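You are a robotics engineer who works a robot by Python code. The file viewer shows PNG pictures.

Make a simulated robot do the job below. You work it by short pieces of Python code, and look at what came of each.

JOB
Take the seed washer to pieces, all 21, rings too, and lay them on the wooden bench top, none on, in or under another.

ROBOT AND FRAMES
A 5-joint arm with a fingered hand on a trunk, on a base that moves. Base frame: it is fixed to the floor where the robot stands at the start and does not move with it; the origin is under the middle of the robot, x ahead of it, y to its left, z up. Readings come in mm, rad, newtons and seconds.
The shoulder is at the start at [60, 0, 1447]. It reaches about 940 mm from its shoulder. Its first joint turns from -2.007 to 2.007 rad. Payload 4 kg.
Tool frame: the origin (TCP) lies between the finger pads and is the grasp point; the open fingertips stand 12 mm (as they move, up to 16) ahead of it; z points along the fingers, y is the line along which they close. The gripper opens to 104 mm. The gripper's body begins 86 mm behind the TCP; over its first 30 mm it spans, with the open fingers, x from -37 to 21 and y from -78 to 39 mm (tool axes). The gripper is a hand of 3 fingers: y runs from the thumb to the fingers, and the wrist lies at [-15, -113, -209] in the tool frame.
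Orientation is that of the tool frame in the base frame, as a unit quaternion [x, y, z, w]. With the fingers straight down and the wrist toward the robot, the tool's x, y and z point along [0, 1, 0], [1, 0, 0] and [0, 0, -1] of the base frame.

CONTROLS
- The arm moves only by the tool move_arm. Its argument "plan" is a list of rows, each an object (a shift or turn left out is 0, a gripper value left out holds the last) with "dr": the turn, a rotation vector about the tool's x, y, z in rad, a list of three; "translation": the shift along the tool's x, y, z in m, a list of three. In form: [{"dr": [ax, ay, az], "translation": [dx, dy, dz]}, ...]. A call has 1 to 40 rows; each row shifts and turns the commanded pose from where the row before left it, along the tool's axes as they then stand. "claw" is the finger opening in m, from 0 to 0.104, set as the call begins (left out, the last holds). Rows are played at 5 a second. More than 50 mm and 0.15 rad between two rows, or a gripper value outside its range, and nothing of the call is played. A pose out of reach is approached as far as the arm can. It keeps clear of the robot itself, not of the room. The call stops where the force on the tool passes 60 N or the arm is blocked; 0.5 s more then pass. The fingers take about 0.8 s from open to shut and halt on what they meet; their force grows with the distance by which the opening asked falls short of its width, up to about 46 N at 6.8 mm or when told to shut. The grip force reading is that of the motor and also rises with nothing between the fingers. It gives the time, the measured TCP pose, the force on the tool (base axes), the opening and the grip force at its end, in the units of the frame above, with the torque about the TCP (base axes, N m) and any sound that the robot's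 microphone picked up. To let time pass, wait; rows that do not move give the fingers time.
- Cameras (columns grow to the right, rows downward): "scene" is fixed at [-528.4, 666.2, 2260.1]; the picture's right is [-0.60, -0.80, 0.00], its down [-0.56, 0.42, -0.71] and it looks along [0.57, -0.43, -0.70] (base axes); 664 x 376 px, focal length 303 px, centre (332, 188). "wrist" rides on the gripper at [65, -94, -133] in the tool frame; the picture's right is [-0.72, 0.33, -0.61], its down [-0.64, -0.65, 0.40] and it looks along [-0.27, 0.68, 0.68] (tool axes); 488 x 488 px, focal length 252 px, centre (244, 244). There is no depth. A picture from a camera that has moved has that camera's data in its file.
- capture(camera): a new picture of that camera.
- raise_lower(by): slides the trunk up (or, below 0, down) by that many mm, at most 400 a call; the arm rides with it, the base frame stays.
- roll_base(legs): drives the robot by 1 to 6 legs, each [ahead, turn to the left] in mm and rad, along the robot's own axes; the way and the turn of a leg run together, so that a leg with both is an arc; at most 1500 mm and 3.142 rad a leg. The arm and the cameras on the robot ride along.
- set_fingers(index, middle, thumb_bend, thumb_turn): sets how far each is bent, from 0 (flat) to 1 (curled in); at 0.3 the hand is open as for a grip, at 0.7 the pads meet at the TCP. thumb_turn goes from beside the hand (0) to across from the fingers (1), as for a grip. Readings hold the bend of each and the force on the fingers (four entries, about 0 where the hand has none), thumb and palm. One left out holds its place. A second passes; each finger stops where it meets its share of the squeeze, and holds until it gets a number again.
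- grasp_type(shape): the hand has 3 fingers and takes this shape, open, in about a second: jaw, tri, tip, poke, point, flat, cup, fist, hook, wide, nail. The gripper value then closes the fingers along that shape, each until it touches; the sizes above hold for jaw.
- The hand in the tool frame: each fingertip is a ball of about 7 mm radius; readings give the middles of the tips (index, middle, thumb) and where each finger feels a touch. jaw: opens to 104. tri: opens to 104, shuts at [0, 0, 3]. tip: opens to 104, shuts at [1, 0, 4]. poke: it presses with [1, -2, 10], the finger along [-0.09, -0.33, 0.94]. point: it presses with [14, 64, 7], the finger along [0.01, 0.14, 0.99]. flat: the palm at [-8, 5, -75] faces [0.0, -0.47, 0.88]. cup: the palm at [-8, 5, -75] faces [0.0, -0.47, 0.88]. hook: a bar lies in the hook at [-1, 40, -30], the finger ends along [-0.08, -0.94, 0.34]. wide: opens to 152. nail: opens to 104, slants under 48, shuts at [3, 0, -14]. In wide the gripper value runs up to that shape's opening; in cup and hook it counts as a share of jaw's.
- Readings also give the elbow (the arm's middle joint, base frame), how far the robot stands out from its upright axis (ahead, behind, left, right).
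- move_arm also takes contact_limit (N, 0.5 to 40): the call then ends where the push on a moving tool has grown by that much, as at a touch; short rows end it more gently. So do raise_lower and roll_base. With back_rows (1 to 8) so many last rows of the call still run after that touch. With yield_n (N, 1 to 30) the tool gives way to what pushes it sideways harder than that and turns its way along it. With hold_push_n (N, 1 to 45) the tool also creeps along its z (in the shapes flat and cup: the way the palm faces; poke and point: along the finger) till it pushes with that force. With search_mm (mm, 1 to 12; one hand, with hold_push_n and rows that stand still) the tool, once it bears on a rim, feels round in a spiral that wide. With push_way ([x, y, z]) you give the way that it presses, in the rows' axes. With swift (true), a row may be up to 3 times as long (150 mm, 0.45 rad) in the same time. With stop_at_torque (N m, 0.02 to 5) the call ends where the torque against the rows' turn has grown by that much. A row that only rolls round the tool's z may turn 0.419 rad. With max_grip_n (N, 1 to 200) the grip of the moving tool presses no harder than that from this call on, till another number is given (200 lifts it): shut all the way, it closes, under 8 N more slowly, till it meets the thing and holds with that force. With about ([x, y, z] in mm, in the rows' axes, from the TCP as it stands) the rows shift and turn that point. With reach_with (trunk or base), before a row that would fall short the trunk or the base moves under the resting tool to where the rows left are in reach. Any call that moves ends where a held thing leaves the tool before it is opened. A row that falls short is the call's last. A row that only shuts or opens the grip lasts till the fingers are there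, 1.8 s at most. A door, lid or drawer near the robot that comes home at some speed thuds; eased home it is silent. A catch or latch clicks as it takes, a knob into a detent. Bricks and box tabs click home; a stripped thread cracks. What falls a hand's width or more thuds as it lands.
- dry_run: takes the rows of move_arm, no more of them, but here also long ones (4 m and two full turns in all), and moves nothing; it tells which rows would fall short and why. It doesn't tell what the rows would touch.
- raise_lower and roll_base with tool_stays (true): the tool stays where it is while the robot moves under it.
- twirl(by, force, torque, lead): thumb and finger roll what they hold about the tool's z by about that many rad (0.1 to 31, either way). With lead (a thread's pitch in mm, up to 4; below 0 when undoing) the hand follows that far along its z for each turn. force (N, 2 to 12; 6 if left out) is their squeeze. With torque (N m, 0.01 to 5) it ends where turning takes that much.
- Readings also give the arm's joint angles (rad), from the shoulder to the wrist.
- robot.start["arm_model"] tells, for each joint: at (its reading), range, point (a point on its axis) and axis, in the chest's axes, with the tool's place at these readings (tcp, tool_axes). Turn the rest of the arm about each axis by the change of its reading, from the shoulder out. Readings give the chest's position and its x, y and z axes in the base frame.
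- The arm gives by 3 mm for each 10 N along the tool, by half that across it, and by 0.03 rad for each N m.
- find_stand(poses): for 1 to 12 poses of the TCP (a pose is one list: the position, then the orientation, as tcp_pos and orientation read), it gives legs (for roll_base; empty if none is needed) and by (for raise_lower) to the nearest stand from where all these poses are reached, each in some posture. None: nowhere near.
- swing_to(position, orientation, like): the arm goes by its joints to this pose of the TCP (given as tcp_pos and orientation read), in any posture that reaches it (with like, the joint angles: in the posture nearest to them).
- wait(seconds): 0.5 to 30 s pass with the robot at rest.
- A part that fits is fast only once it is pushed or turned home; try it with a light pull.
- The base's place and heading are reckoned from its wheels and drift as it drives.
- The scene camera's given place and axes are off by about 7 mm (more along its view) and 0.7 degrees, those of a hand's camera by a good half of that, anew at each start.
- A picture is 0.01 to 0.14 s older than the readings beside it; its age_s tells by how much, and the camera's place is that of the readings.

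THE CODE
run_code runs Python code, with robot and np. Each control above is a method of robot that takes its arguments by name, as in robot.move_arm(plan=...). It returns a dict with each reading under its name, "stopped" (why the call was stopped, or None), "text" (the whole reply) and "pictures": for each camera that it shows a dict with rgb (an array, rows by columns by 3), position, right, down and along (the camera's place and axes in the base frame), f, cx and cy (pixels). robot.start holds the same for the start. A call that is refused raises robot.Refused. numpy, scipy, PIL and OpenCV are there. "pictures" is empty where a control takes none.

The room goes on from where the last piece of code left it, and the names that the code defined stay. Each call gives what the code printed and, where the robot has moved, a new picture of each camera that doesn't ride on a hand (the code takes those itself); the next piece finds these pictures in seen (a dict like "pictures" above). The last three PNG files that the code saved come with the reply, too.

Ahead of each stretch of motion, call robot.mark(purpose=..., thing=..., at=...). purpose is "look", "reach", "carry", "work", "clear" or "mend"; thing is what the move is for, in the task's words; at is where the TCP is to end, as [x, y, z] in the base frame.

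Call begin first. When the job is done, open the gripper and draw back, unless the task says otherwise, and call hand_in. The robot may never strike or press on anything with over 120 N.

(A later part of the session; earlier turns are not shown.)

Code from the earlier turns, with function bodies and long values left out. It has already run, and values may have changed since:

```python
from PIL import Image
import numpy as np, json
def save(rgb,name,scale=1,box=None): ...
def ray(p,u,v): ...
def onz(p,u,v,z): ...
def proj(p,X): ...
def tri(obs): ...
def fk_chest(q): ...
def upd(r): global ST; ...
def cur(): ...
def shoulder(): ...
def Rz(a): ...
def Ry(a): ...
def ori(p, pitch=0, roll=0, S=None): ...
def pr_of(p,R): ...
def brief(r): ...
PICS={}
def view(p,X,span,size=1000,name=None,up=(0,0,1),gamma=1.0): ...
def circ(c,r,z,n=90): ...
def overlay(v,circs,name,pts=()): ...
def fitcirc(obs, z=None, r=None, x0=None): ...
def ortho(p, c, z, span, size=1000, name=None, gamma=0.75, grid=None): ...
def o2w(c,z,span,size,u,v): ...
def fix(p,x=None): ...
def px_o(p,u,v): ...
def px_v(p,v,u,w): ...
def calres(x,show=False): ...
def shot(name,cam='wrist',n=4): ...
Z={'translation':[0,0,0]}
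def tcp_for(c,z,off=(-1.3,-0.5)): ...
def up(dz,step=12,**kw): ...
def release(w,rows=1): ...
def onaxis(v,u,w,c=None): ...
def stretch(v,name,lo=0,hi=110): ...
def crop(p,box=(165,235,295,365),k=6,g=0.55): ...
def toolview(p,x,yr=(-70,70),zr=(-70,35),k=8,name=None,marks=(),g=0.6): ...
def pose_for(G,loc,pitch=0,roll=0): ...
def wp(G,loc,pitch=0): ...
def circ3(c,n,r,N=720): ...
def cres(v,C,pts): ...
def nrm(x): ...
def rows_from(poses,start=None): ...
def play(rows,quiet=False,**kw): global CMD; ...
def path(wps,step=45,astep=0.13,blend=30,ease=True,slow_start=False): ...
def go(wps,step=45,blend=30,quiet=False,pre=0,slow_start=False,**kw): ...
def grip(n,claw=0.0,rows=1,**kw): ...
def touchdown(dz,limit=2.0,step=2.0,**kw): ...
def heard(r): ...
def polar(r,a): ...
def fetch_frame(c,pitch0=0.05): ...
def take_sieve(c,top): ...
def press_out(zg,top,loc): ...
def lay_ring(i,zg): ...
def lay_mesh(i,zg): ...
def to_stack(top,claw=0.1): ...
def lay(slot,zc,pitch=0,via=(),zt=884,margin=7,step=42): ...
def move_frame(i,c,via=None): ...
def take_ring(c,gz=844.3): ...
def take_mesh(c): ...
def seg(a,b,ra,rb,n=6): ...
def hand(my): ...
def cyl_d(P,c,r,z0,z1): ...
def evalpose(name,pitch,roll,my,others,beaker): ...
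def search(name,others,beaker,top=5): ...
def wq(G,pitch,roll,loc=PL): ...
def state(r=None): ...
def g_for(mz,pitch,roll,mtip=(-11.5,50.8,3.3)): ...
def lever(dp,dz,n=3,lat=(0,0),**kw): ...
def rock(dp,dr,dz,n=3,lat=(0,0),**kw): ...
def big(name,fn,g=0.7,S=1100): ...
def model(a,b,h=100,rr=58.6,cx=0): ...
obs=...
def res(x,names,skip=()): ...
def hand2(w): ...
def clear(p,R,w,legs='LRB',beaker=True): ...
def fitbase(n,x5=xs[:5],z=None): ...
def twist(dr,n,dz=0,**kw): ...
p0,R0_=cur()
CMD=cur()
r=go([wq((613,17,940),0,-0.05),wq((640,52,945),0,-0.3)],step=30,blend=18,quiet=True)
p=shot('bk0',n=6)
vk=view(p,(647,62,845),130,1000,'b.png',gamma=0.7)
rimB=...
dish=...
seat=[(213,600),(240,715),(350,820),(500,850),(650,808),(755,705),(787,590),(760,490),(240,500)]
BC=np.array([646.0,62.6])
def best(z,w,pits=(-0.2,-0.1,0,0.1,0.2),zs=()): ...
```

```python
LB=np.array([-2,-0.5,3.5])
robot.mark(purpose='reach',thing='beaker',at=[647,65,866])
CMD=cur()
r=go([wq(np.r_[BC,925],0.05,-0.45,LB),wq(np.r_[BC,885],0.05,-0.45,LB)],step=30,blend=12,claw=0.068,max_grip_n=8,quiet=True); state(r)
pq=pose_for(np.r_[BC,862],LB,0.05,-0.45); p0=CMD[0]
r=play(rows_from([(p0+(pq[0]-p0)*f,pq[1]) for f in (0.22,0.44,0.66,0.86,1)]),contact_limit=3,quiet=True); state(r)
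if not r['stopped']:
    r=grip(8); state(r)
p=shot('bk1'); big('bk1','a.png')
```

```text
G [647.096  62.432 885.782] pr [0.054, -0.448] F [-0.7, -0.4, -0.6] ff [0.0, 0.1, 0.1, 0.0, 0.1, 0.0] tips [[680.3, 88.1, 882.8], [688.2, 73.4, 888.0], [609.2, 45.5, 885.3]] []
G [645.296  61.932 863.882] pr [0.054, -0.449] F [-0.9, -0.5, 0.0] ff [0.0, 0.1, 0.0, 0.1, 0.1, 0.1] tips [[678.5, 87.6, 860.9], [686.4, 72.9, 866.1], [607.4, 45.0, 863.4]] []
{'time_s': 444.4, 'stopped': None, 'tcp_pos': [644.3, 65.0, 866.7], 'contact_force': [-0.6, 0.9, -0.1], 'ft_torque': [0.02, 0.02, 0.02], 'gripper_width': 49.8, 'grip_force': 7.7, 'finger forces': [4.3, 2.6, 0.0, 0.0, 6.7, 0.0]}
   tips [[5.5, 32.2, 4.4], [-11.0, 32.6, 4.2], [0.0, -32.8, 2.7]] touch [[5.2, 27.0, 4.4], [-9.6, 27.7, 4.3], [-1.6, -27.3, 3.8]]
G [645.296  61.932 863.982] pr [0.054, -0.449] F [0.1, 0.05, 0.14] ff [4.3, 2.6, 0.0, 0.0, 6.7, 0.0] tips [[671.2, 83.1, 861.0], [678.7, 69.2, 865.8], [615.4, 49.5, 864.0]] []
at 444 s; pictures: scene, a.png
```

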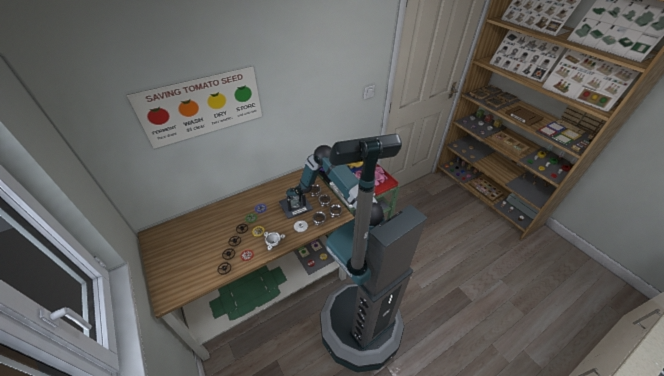

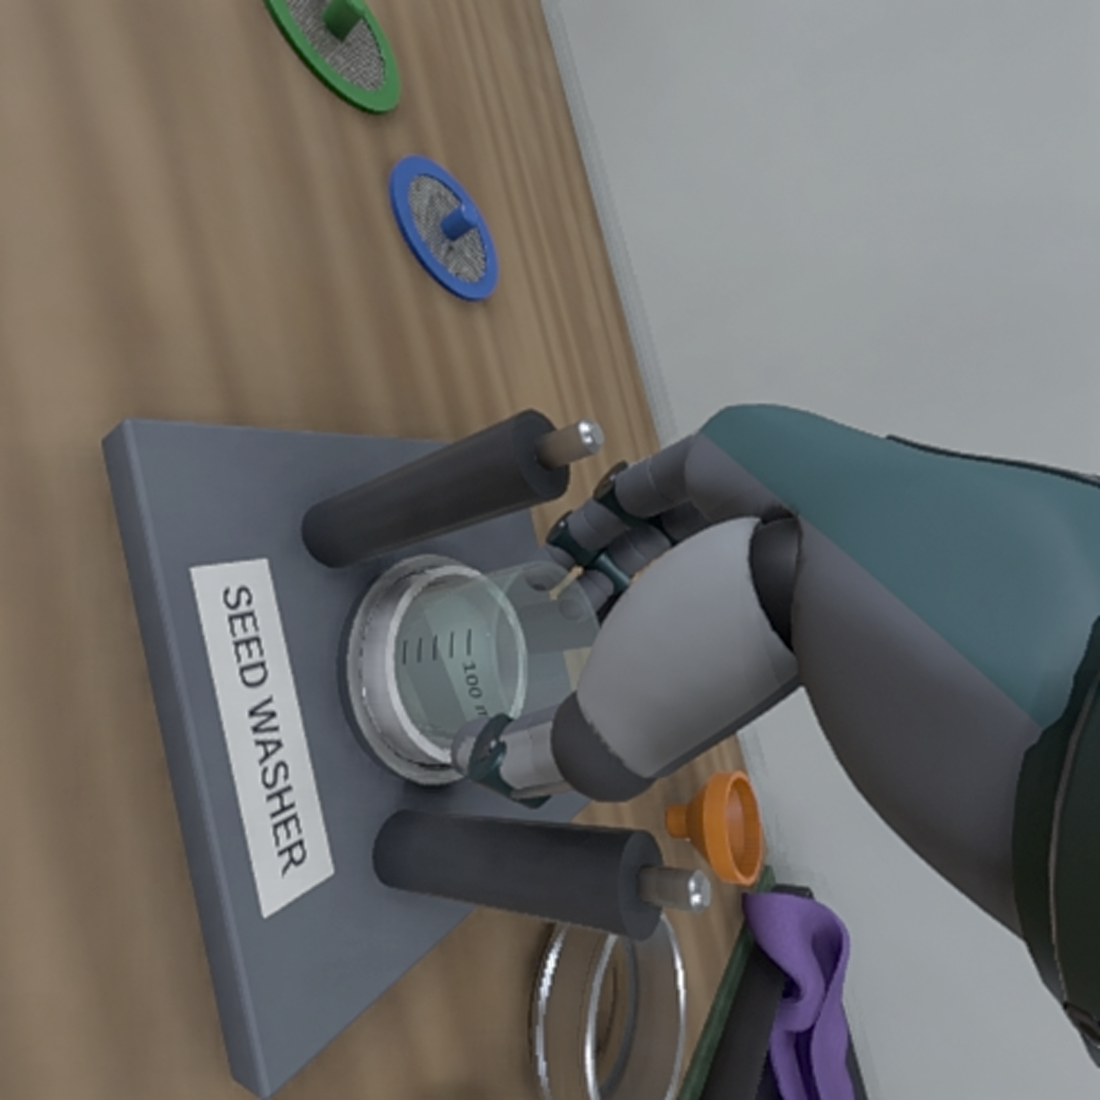

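```python
robot.mark(purpose='carry',thing='beaker',at=[644,65,975])
r=touchdown(-20,limit=5,step=-4,quiet=True); state(r)
if not r['stopped']:
    G=CMD[0]+CMD[1]@LB
    r=go([wq(np.r_[G[:2],972],0.05,-0.45,LB)],step=28,quiet=True); state(r)
p=shot('bk2',n=6); big('bk2','a.png'); vk=view(p,(647,62,835),130,1000,'b.png',gamma=0.7)
```

```text
G [644.896  63.032 882.482] pr [0.054, -0.447] F [0.5, -0.6, 0.0] ff [4.6, 2.6, 0.0, 0.0, 6.8, 0.0] tips [[670.8, 84.2, 879.5], [678.3, 70.3, 884.3], [615.0, 50.6, 882.5]] []
G [645.595  62.936 971.977] pr [0.055, -0.445] F [0.1, -0.3, -0.5] ff [4.5, 2.6, 0.0, 0.0, 7.0, 0.0] tips [[671.6, 84.1, 969.1], [679.0, 70.2, 973.9], [615.6, 50.6, 972.0]] []
at 447 s; pictures: scene, a.png, b.png
```

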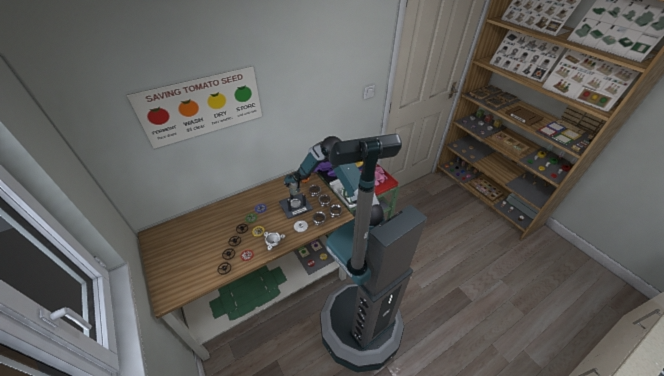

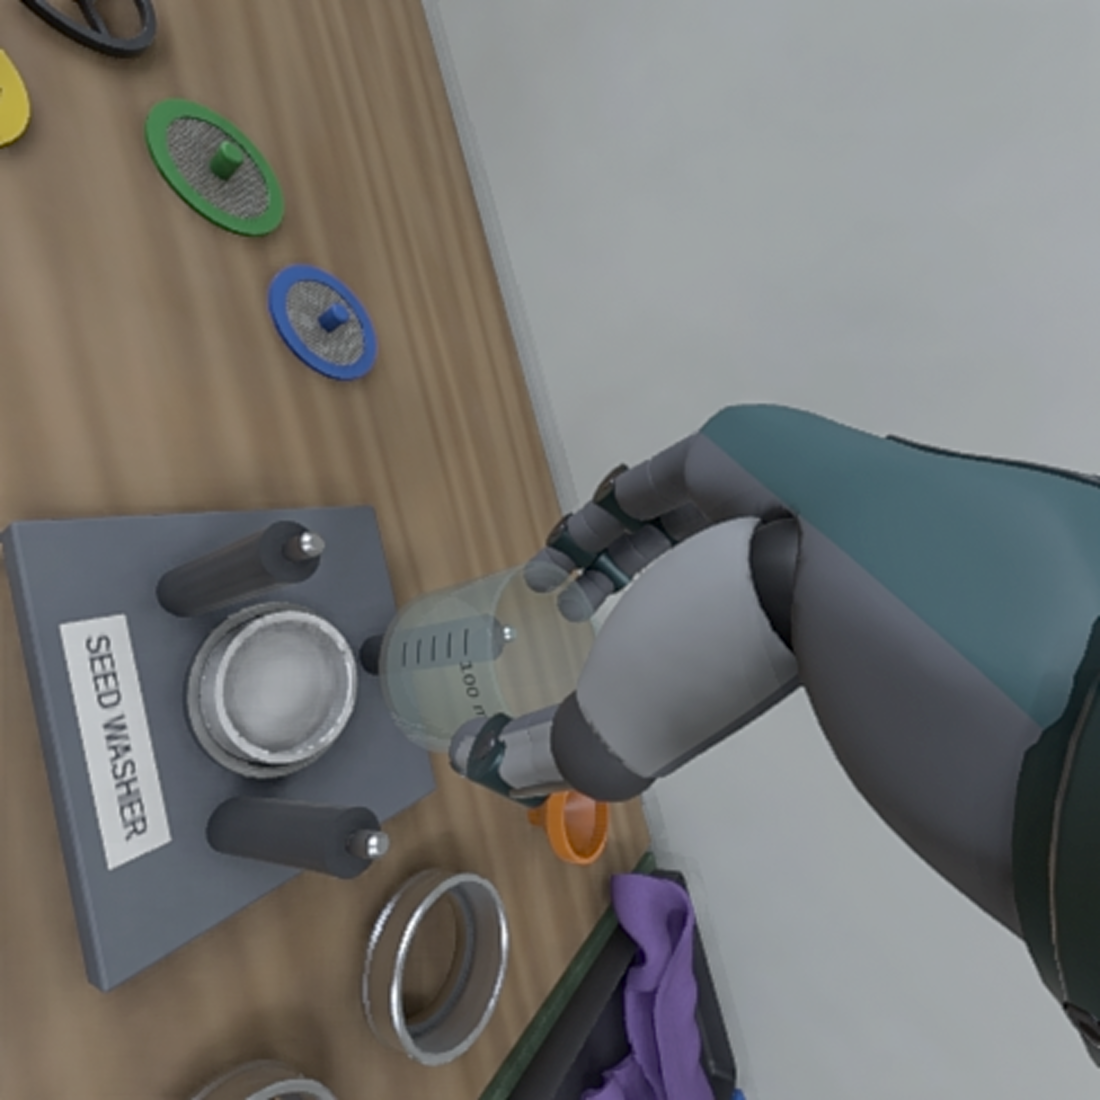

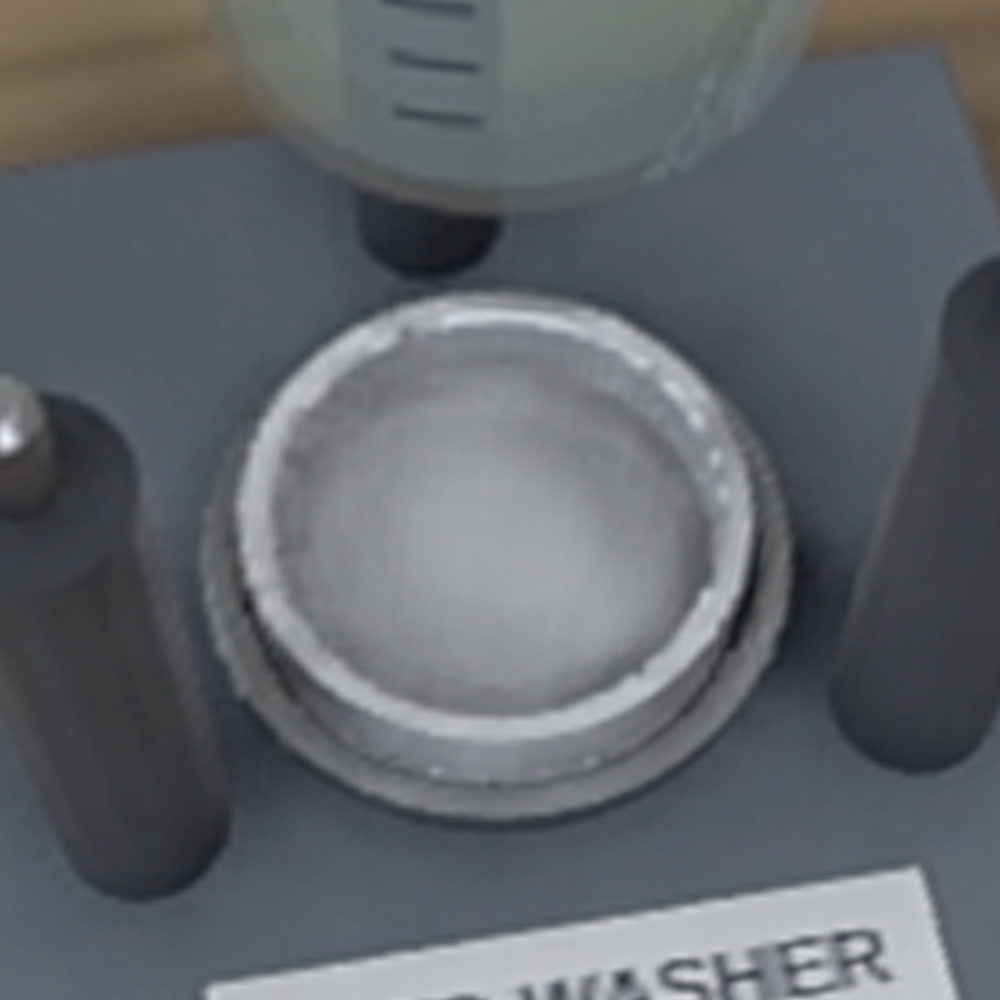

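```python
ps=shot('s9','scene',8)
ortho(ps,(640,300),805,1100,1100,'a.png',grid=100)
```

```text
at 447 s; pictures: a.png
```

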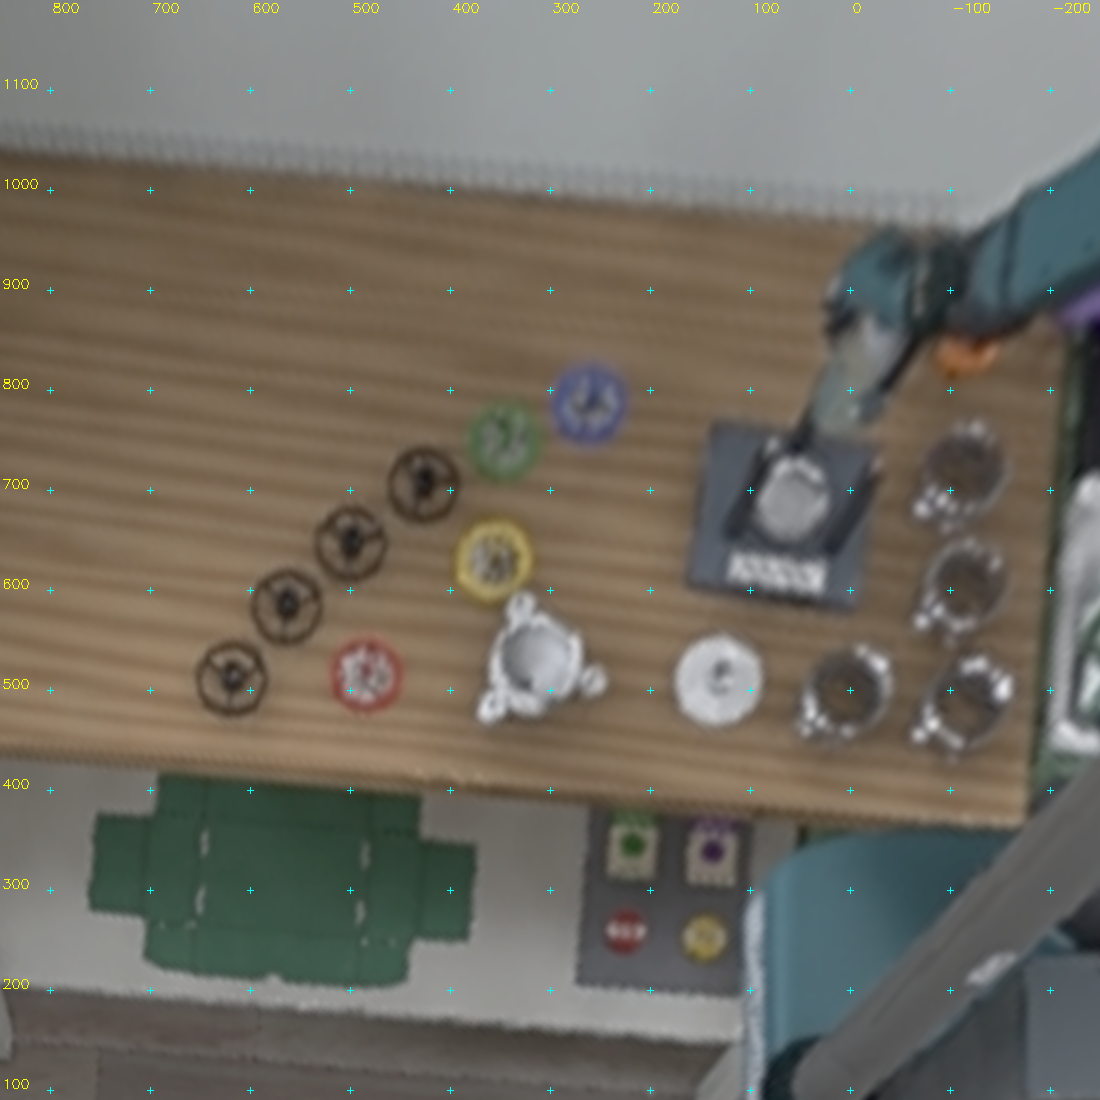

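```python
S_=np.array([668.,262.])
robot.mark(purpose='carry',thing='beaker',at=[666,264,843])
r=go([wq((660,190,972),0.05,-0.45,LB),wq(np.r_[S_,915],0.05,-0.45,LB),wq(np.r_[S_,848],0.05,-0.45,LB)],step=40,blend=45,quiet=True); state(r)
r=touchdown(18,limit=1.8); state(r)
p=shot('bk3'); big('bk3','a.png')
```

```text
G [668.048 263.662 846.977] pr [0.05, -0.446] F [0.3, -0.4, -0.3] ff [4.8, 2.6, 0.0, 0.0, 7.2, 0.0] tips [[685.4, 291.2, 844.1], [697.8, 280.5, 848.7], [643.1, 243.0, 847.1]] []
{'time_s': 451.1, 'stopped': "stopped in row 7: the force on the tool changed by as much as was asked; the commanded pose now lies on the row's line, as far along as the tool got", 'tcp_pos': [666.1, 266.2, 841.5], 'contact_force': [-0.5, -0.6, 0.9], 'ft_torque': [-0.02, 0.0, 0.01], 'gripper_width': 48.7, 'grip_force': 7.7, 'finger forces': [4.8, 2.8, 0.0, 0.1, 7.4, 0.0]}
   err [-0.196  1.114  9.083] tips [[6.0, 31.1, 4.1], [-11.0, 32.6, 4.2], [0.0, -32.8, 2.7]] touch [[4.7, 27.0, 3.8], [-10.1, 26.2, 3.8], [-0.9, -28.0, 2.9]] 
G [667.951 263.568 838.773] pr [0.052, -0.446] F [-0.5, -0.6, 0.9] ff [4.8, 2.8, 0.0, 0.1, 7.4, 0.0] tips [[685.3, 291.1, 835.9], [697.7, 280.4, 840.6], [643.0, 242.9, 838.9]] []
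at 451 s; pictures: scene, a.png
```

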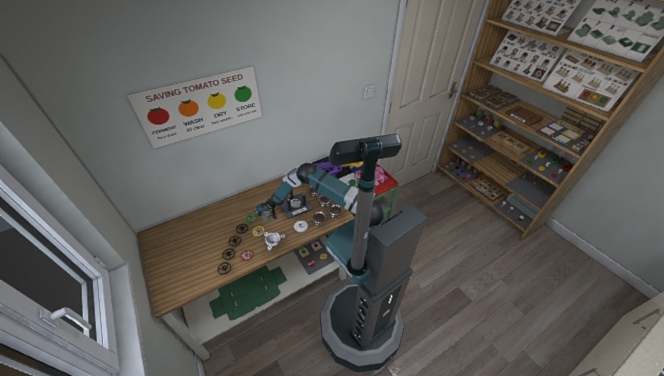

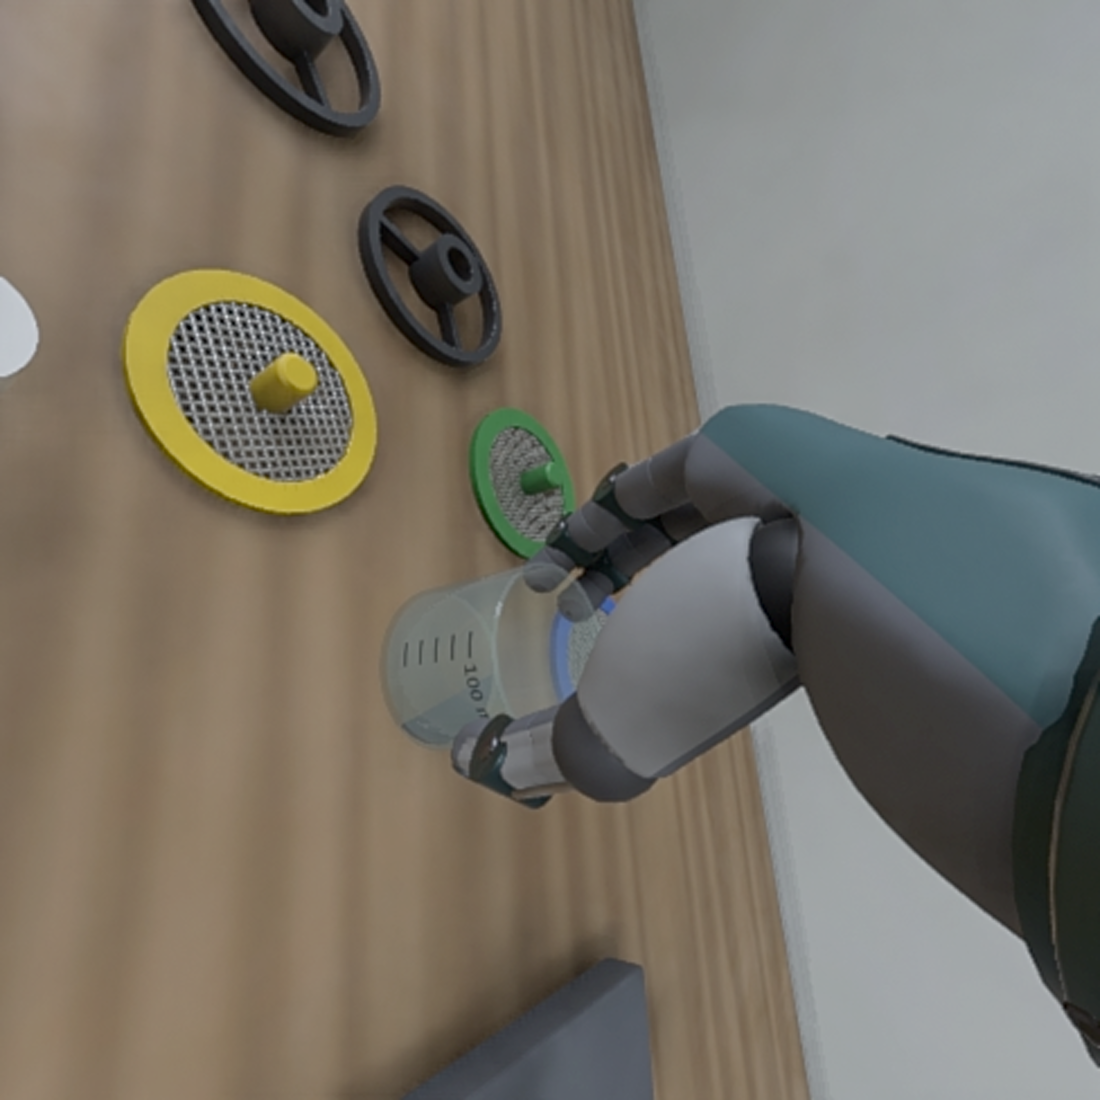

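```python
robot.mark(purpose='clear',thing='beaker',at=[666,262,900])
CMD=cur(); G=CMD[0]+CMD[1]@LB
r=play([Z,Z],claw=0.074,quiet=True)
robot.mark(purpose='reach',thing='dish',at=[646,66,836])
PD,RDs=0.03,-0.38
r=go([wq(np.r_[G[:2],900],0.05,-0.45,LB),wq((660,200,950),0.05,-0.43,LB),wq(np.r_[BC,950],PD,RDs,LB),wq(np.r_[BC,875],PD,RDs,LB)],step=42,blend=30,quiet=True); state(r)
print(clear(*cur(),74,beaker=False))
p=shot('d0'); big('d0','a.png'); vk=view(p,(647,62,835),130,1000,'b.png',gamma=0.7)
```

```text
G [645.615  59.79  874.333] pr [0.021, -0.384] F [0.2, -0.5, 0.9] ff [0.0, 0.0, 0.0, 0.0, 0.0, 0.1] tips [[683.3, 84.5, 871.2], [690.3, 69.4, 875.4], [604.1, 44.2, 874.7]] []
{'L': 33.8, 'R': 9.4, 'B': 2.8, 'ob': 105.5, 'fl': 43.3}
at 455 s; pictures: scene, a.png, b.png
```

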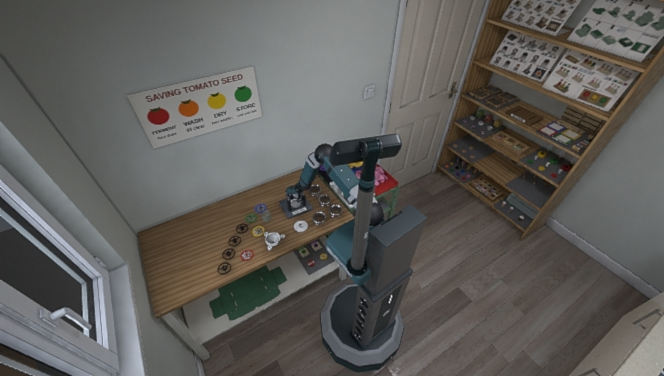

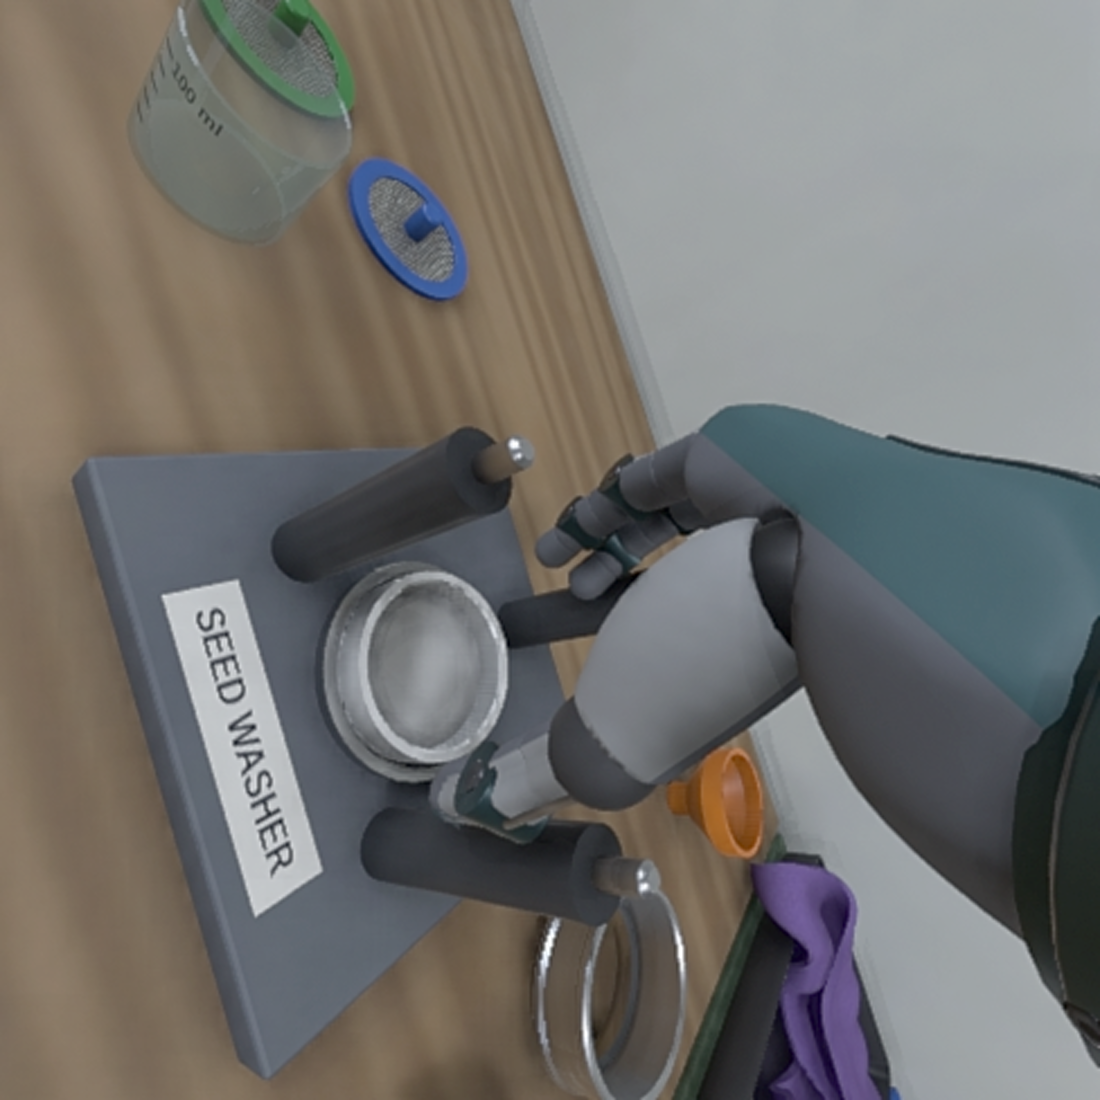

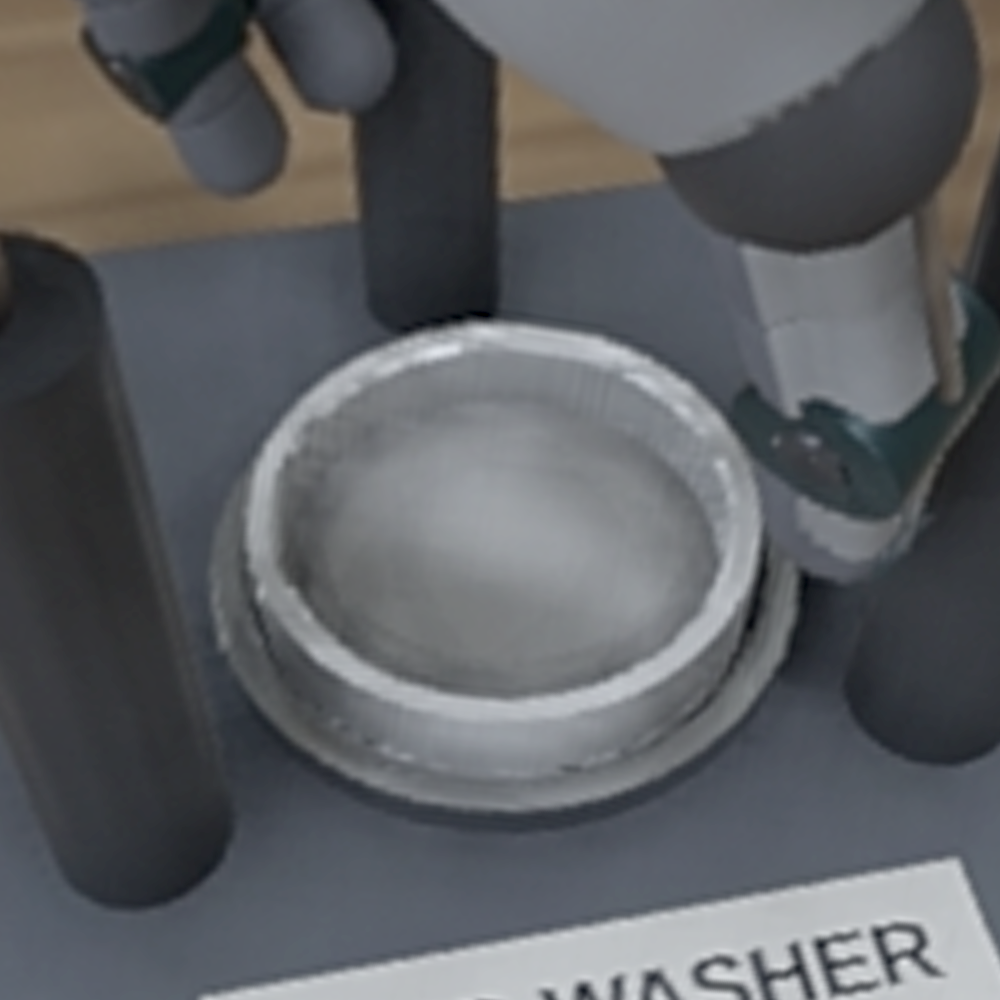

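```python
dish=[(495,322),(370,355),(275,440),(245,530),(275,620),(370,695),(500,721),(630,695),(730,615),(762,520),(725,420),(620,347)]
for z_ in (836,839,842): print('dish',fitcirc([(vk,dish)],z=z_)[0])
seat=[(210,600),(250,700),(370,785),(510,810),(650,778),(765,680),(800,580),(240,490)]
for z_ in (825,828): print('seat',fitcirc([(vk,seat)],z=z_)[0])
CMD=cur()
pq=pose_for(np.r_[BC+[0,0.5],848],LB,PD,RDs)
r=play(rows_from([(CMD[0]+(pq[0]-CMD[0])*f,pq[1]) for f in (0.25,0.55,0.85,1)]),quiet=True); state(r)
r=touchdown(14,limit=2.5,step=2.8,quiet=True); state(r); print(r.get('touch'))
```

```text
dish [645.562  62.065  33.07  836.   ]
dish [643.2    62.941  32.446 839.   ]
dish [640.837  63.818  31.823 842.   ]
seat [645.991  61.84   39.016 825.   ]
seat [643.774  62.664  38.328 828.   ]
G [645.859  62.399 848.335] pr [0.035, -0.381] F [0.8, 0.4, 0.0] ff [0.0, 0.1, 0.0, 0.0, 0.0, 0.0] tips [[683.5, 87.2, 845.8], [690.5, 72.1, 850.0], [604.3, 46.8, 848.1]] []
G [646.566  63.101 835.235] pr [0.034, -0.383] F [0.4, 0.5, -0.4] ff [0.0, 0.0, 0.1, 0.0, 0.0, 0.0] tips [[684.1, 88.0, 832.7], [691.2, 72.9, 836.9], [605.1, 47.4, 835.0]] []
None
at 457 s; pictures: scene
```

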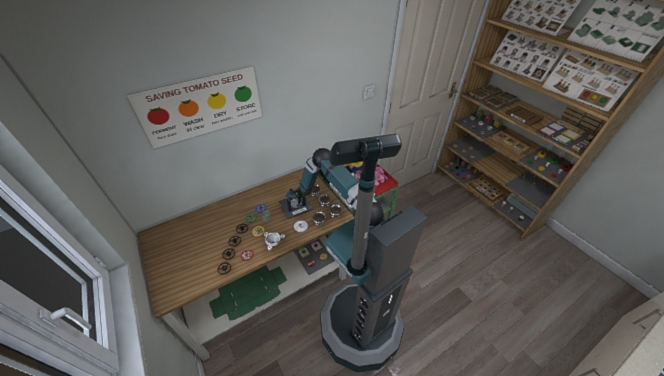

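```python
r=play(rows_from([(CMD[0]+[-0.5,-0.4,-1.8],CMD[1])]),quiet=True)
r=grip(7); state(r)
robot.mark(purpose='carry',thing='dish',at=[646,66,950])
r=touchdown(-16,limit=4,step=-4,quiet=True); state(r)
p=shot('d1'); big('d1','a.png'); vk=view(p,(647,62,835),130,1000,'b.png',gamma=0.7)
```

```text
{'time_s': 459.4, 'stopped': None, 'tcp_pos': [645.0, 65.6, 836.2], 'contact_force': [-0.2, 0.0, 1.6], 'ft_torque': [0.07, -0.06, -0.03], 'gripper_width': 60.8, 'grip_force': 7.3, 'finger forces': [3.0, 2.9, 0.0, 0.0, 6.4, 0.1]}
   tips [[6.1, 38.3, 4.5], [-11.2, 36.5, 4.5], [0.0, -37.7, 1.9]] touch [[7.3, 35.4, 8.1], [-8.4, 31.4, 4.6], [-0.4, -31.7, 3.6]]
G [645.764  62.596 833.339] pr [0.036, -0.381] F [-0.54, -0.33, 1.71] ff [3.0, 2.9, 0.0, 0.0, 6.4, 0.1] tips [[678.2, 85.4, 830.4], [683.2, 69.3, 834.4], [610.6, 50.1, 834.4]] []
G [645.164  63.996 848.939] pr [0.036, -0.379] F [0.1, 0.0, -0.4] ff [2.2, 3.9, 0.0, 0.1, 6.2, 0.0] tips [[677.6, 86.8, 846.0], [682.6, 70.7, 850.0], [610.0, 51.5, 850.0]] []
at 461 s; pictures: scene, a.png, b.png
```

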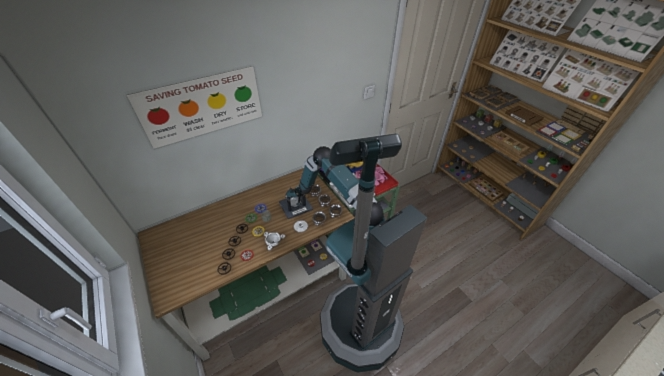

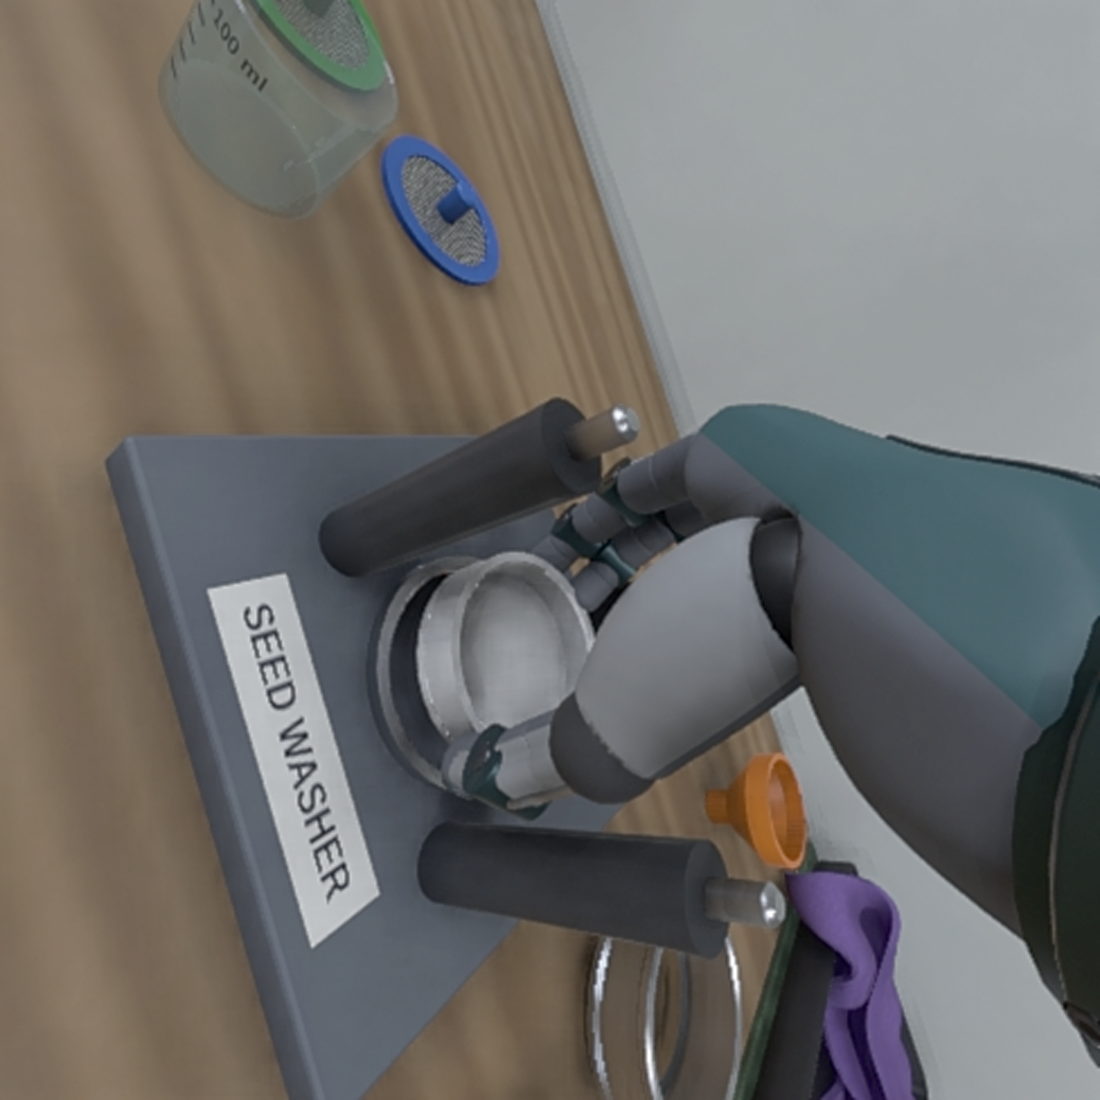

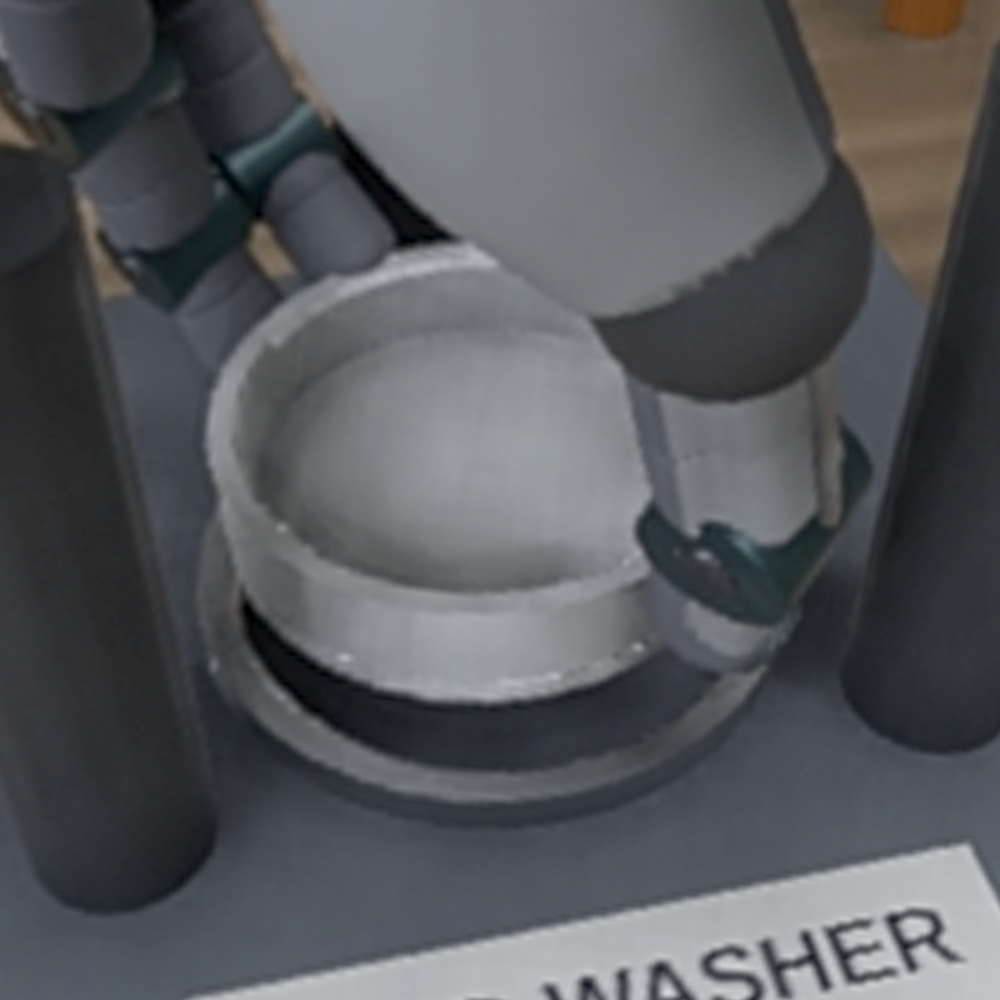

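```python
S_=np.array([568.,243.])
robot.mark(purpose='carry',thing='dish',at=[567,246,815])
G=CMD[0]+CMD[1]@LB
r=go([wq(np.r_[G[:2],950],PD,RDs,LB),wq((595,175,950),PD,RDs,LB),wq(np.r_[S_,900],PD,RDs,LB),wq(np.r_[S_,820],PD,RDs,LB)],step=36,blend=18,quiet=True); state(r)
r=touchdown(16,limit=1.8); state(r)
p=shot('d2'); big('d2','a.png')
```

```text
G [567.014 243.024 821.234] pr [0.033, -0.381] F [0.4, -1.3, -0.1] ff [2.5, 3.7, 0.0, 0.1, 5.9, 0.1] tips [[589.9, 275.3, 818.2], [600.1, 261.8, 822.2], [539.1, 218.8, 821.5]] []
{'time_s': 465.3, 'stopped': "stopped in row 6: the force on the tool changed by as much as was asked; the commanded pose now lies on the row's line, as far along as the tool got", 'tcp_pos': [566.6, 245.6, 815.6], 'contact_force': [0.9, -0.2, 0.6], 'ft_torque': [0.02, -0.01, 0.0], 'gripper_width': 59.8, 'grip_force': 6.6, 'finger forces': [2.2, 3.9, 0.0, 0.1, 5.9, 0.0]}
   err [0.521 0.15  8.256] tips [[6.1, 38.3, 4.5], [-11.2, 36.5, 4.5], [0.1, -36.8, 2.9]] touch [[6.0, 32.6, 3.7], [-8.8, 32.2, 3.3], [0.1, -31.3, 3.7]] 
G [568.32  243.022 812.739] pr [0.034, -0.382] F [0.9, -0.2, 0.6] ff [2.2, 3.9, 0.0, 0.1, 5.9, 0.0] tips [[591.2, 275.3, 809.7], [601.4, 261.8, 813.8], [540.1, 220.0, 812.8]] []
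at 465 s; pictures: scene, a.png
```

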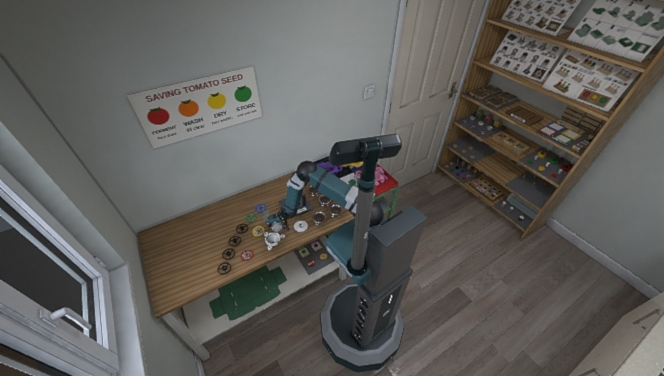

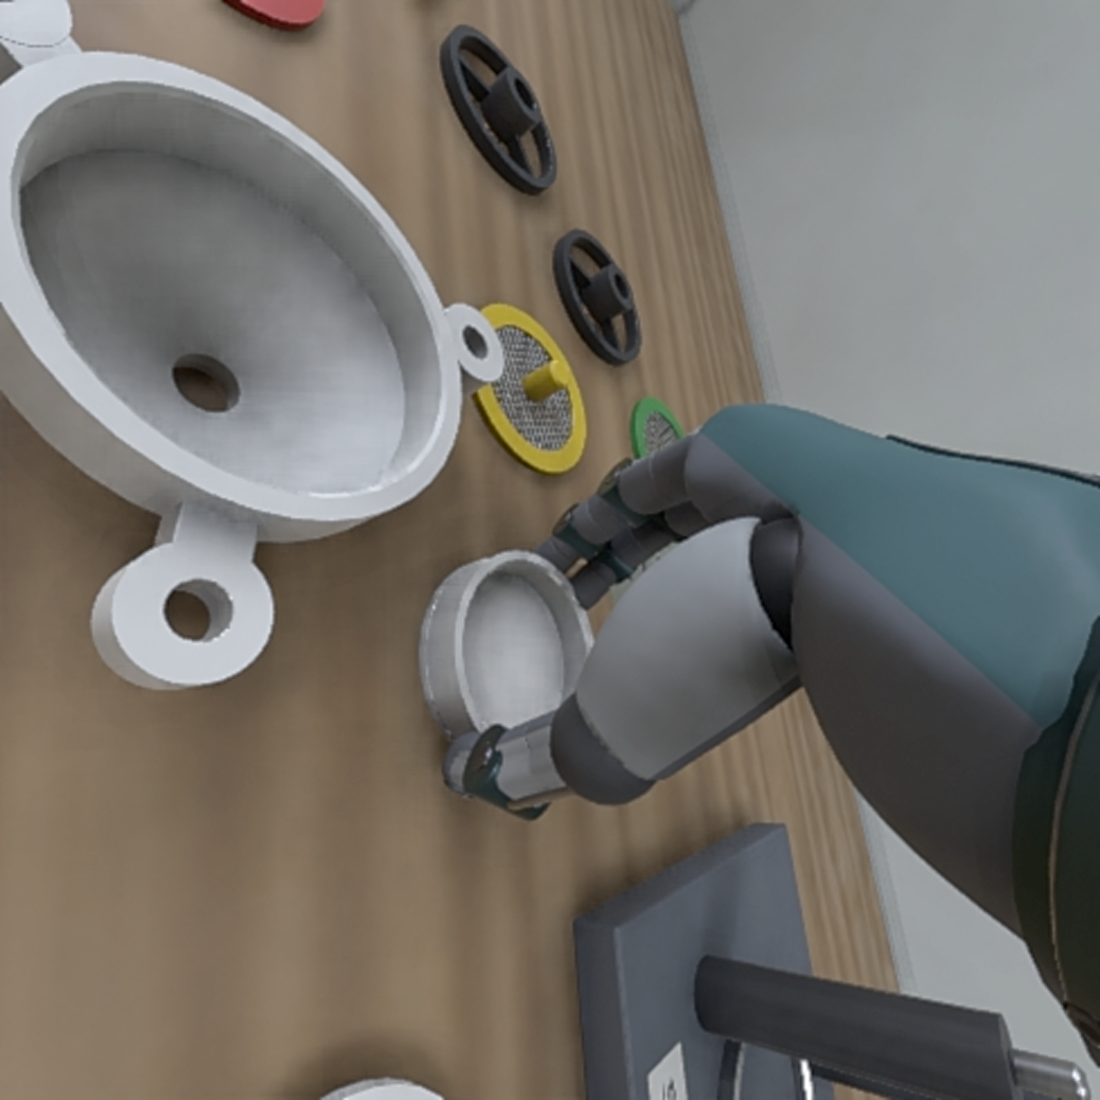

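```python
robot.mark(purpose='clear',thing='dish',at=[590,190,950])
CMD=cur(); G=CMD[0]+CMD[1]@LB
r=play([Z,Z],claw=0.078,quiet=True)
r=go([wq(np.r_[G[:2],880],PD,RDs,LB),wq((590,185,955),0,-0.1,LB)],step=36,blend=25,quiet=True); state(r)
p=shot('d3'); big('d3','a.png')
ims=[view(PICS[n],c,130,550,gamma=0.7)['rgb'] for n,c in (('lev1',(565,-107,817)),('tw2',(565,-107,817)),('tw2',(462,10,817)),('fr4',(462,10,817)))]
Image.fromarray(np.vstack([np.hstack(ims[:2]),np.hstack(ims[2:])])).save('b.png')
big('fr4','c.png')
```

```text
G [591.399 185.397 953.642] pr [-0.002, -0.1] F [-0.1, -0.2, -0.2] ff [0.0, 0.1, 0.0, 0.0, 0.1, 0.0] tips [[631.1, 210.6, 951.2], [637.5, 196.0, 953.6], [547.6, 169.6, 953.3]] []
at 469 s; pictures: scene, a.png, b.png, c.png
```

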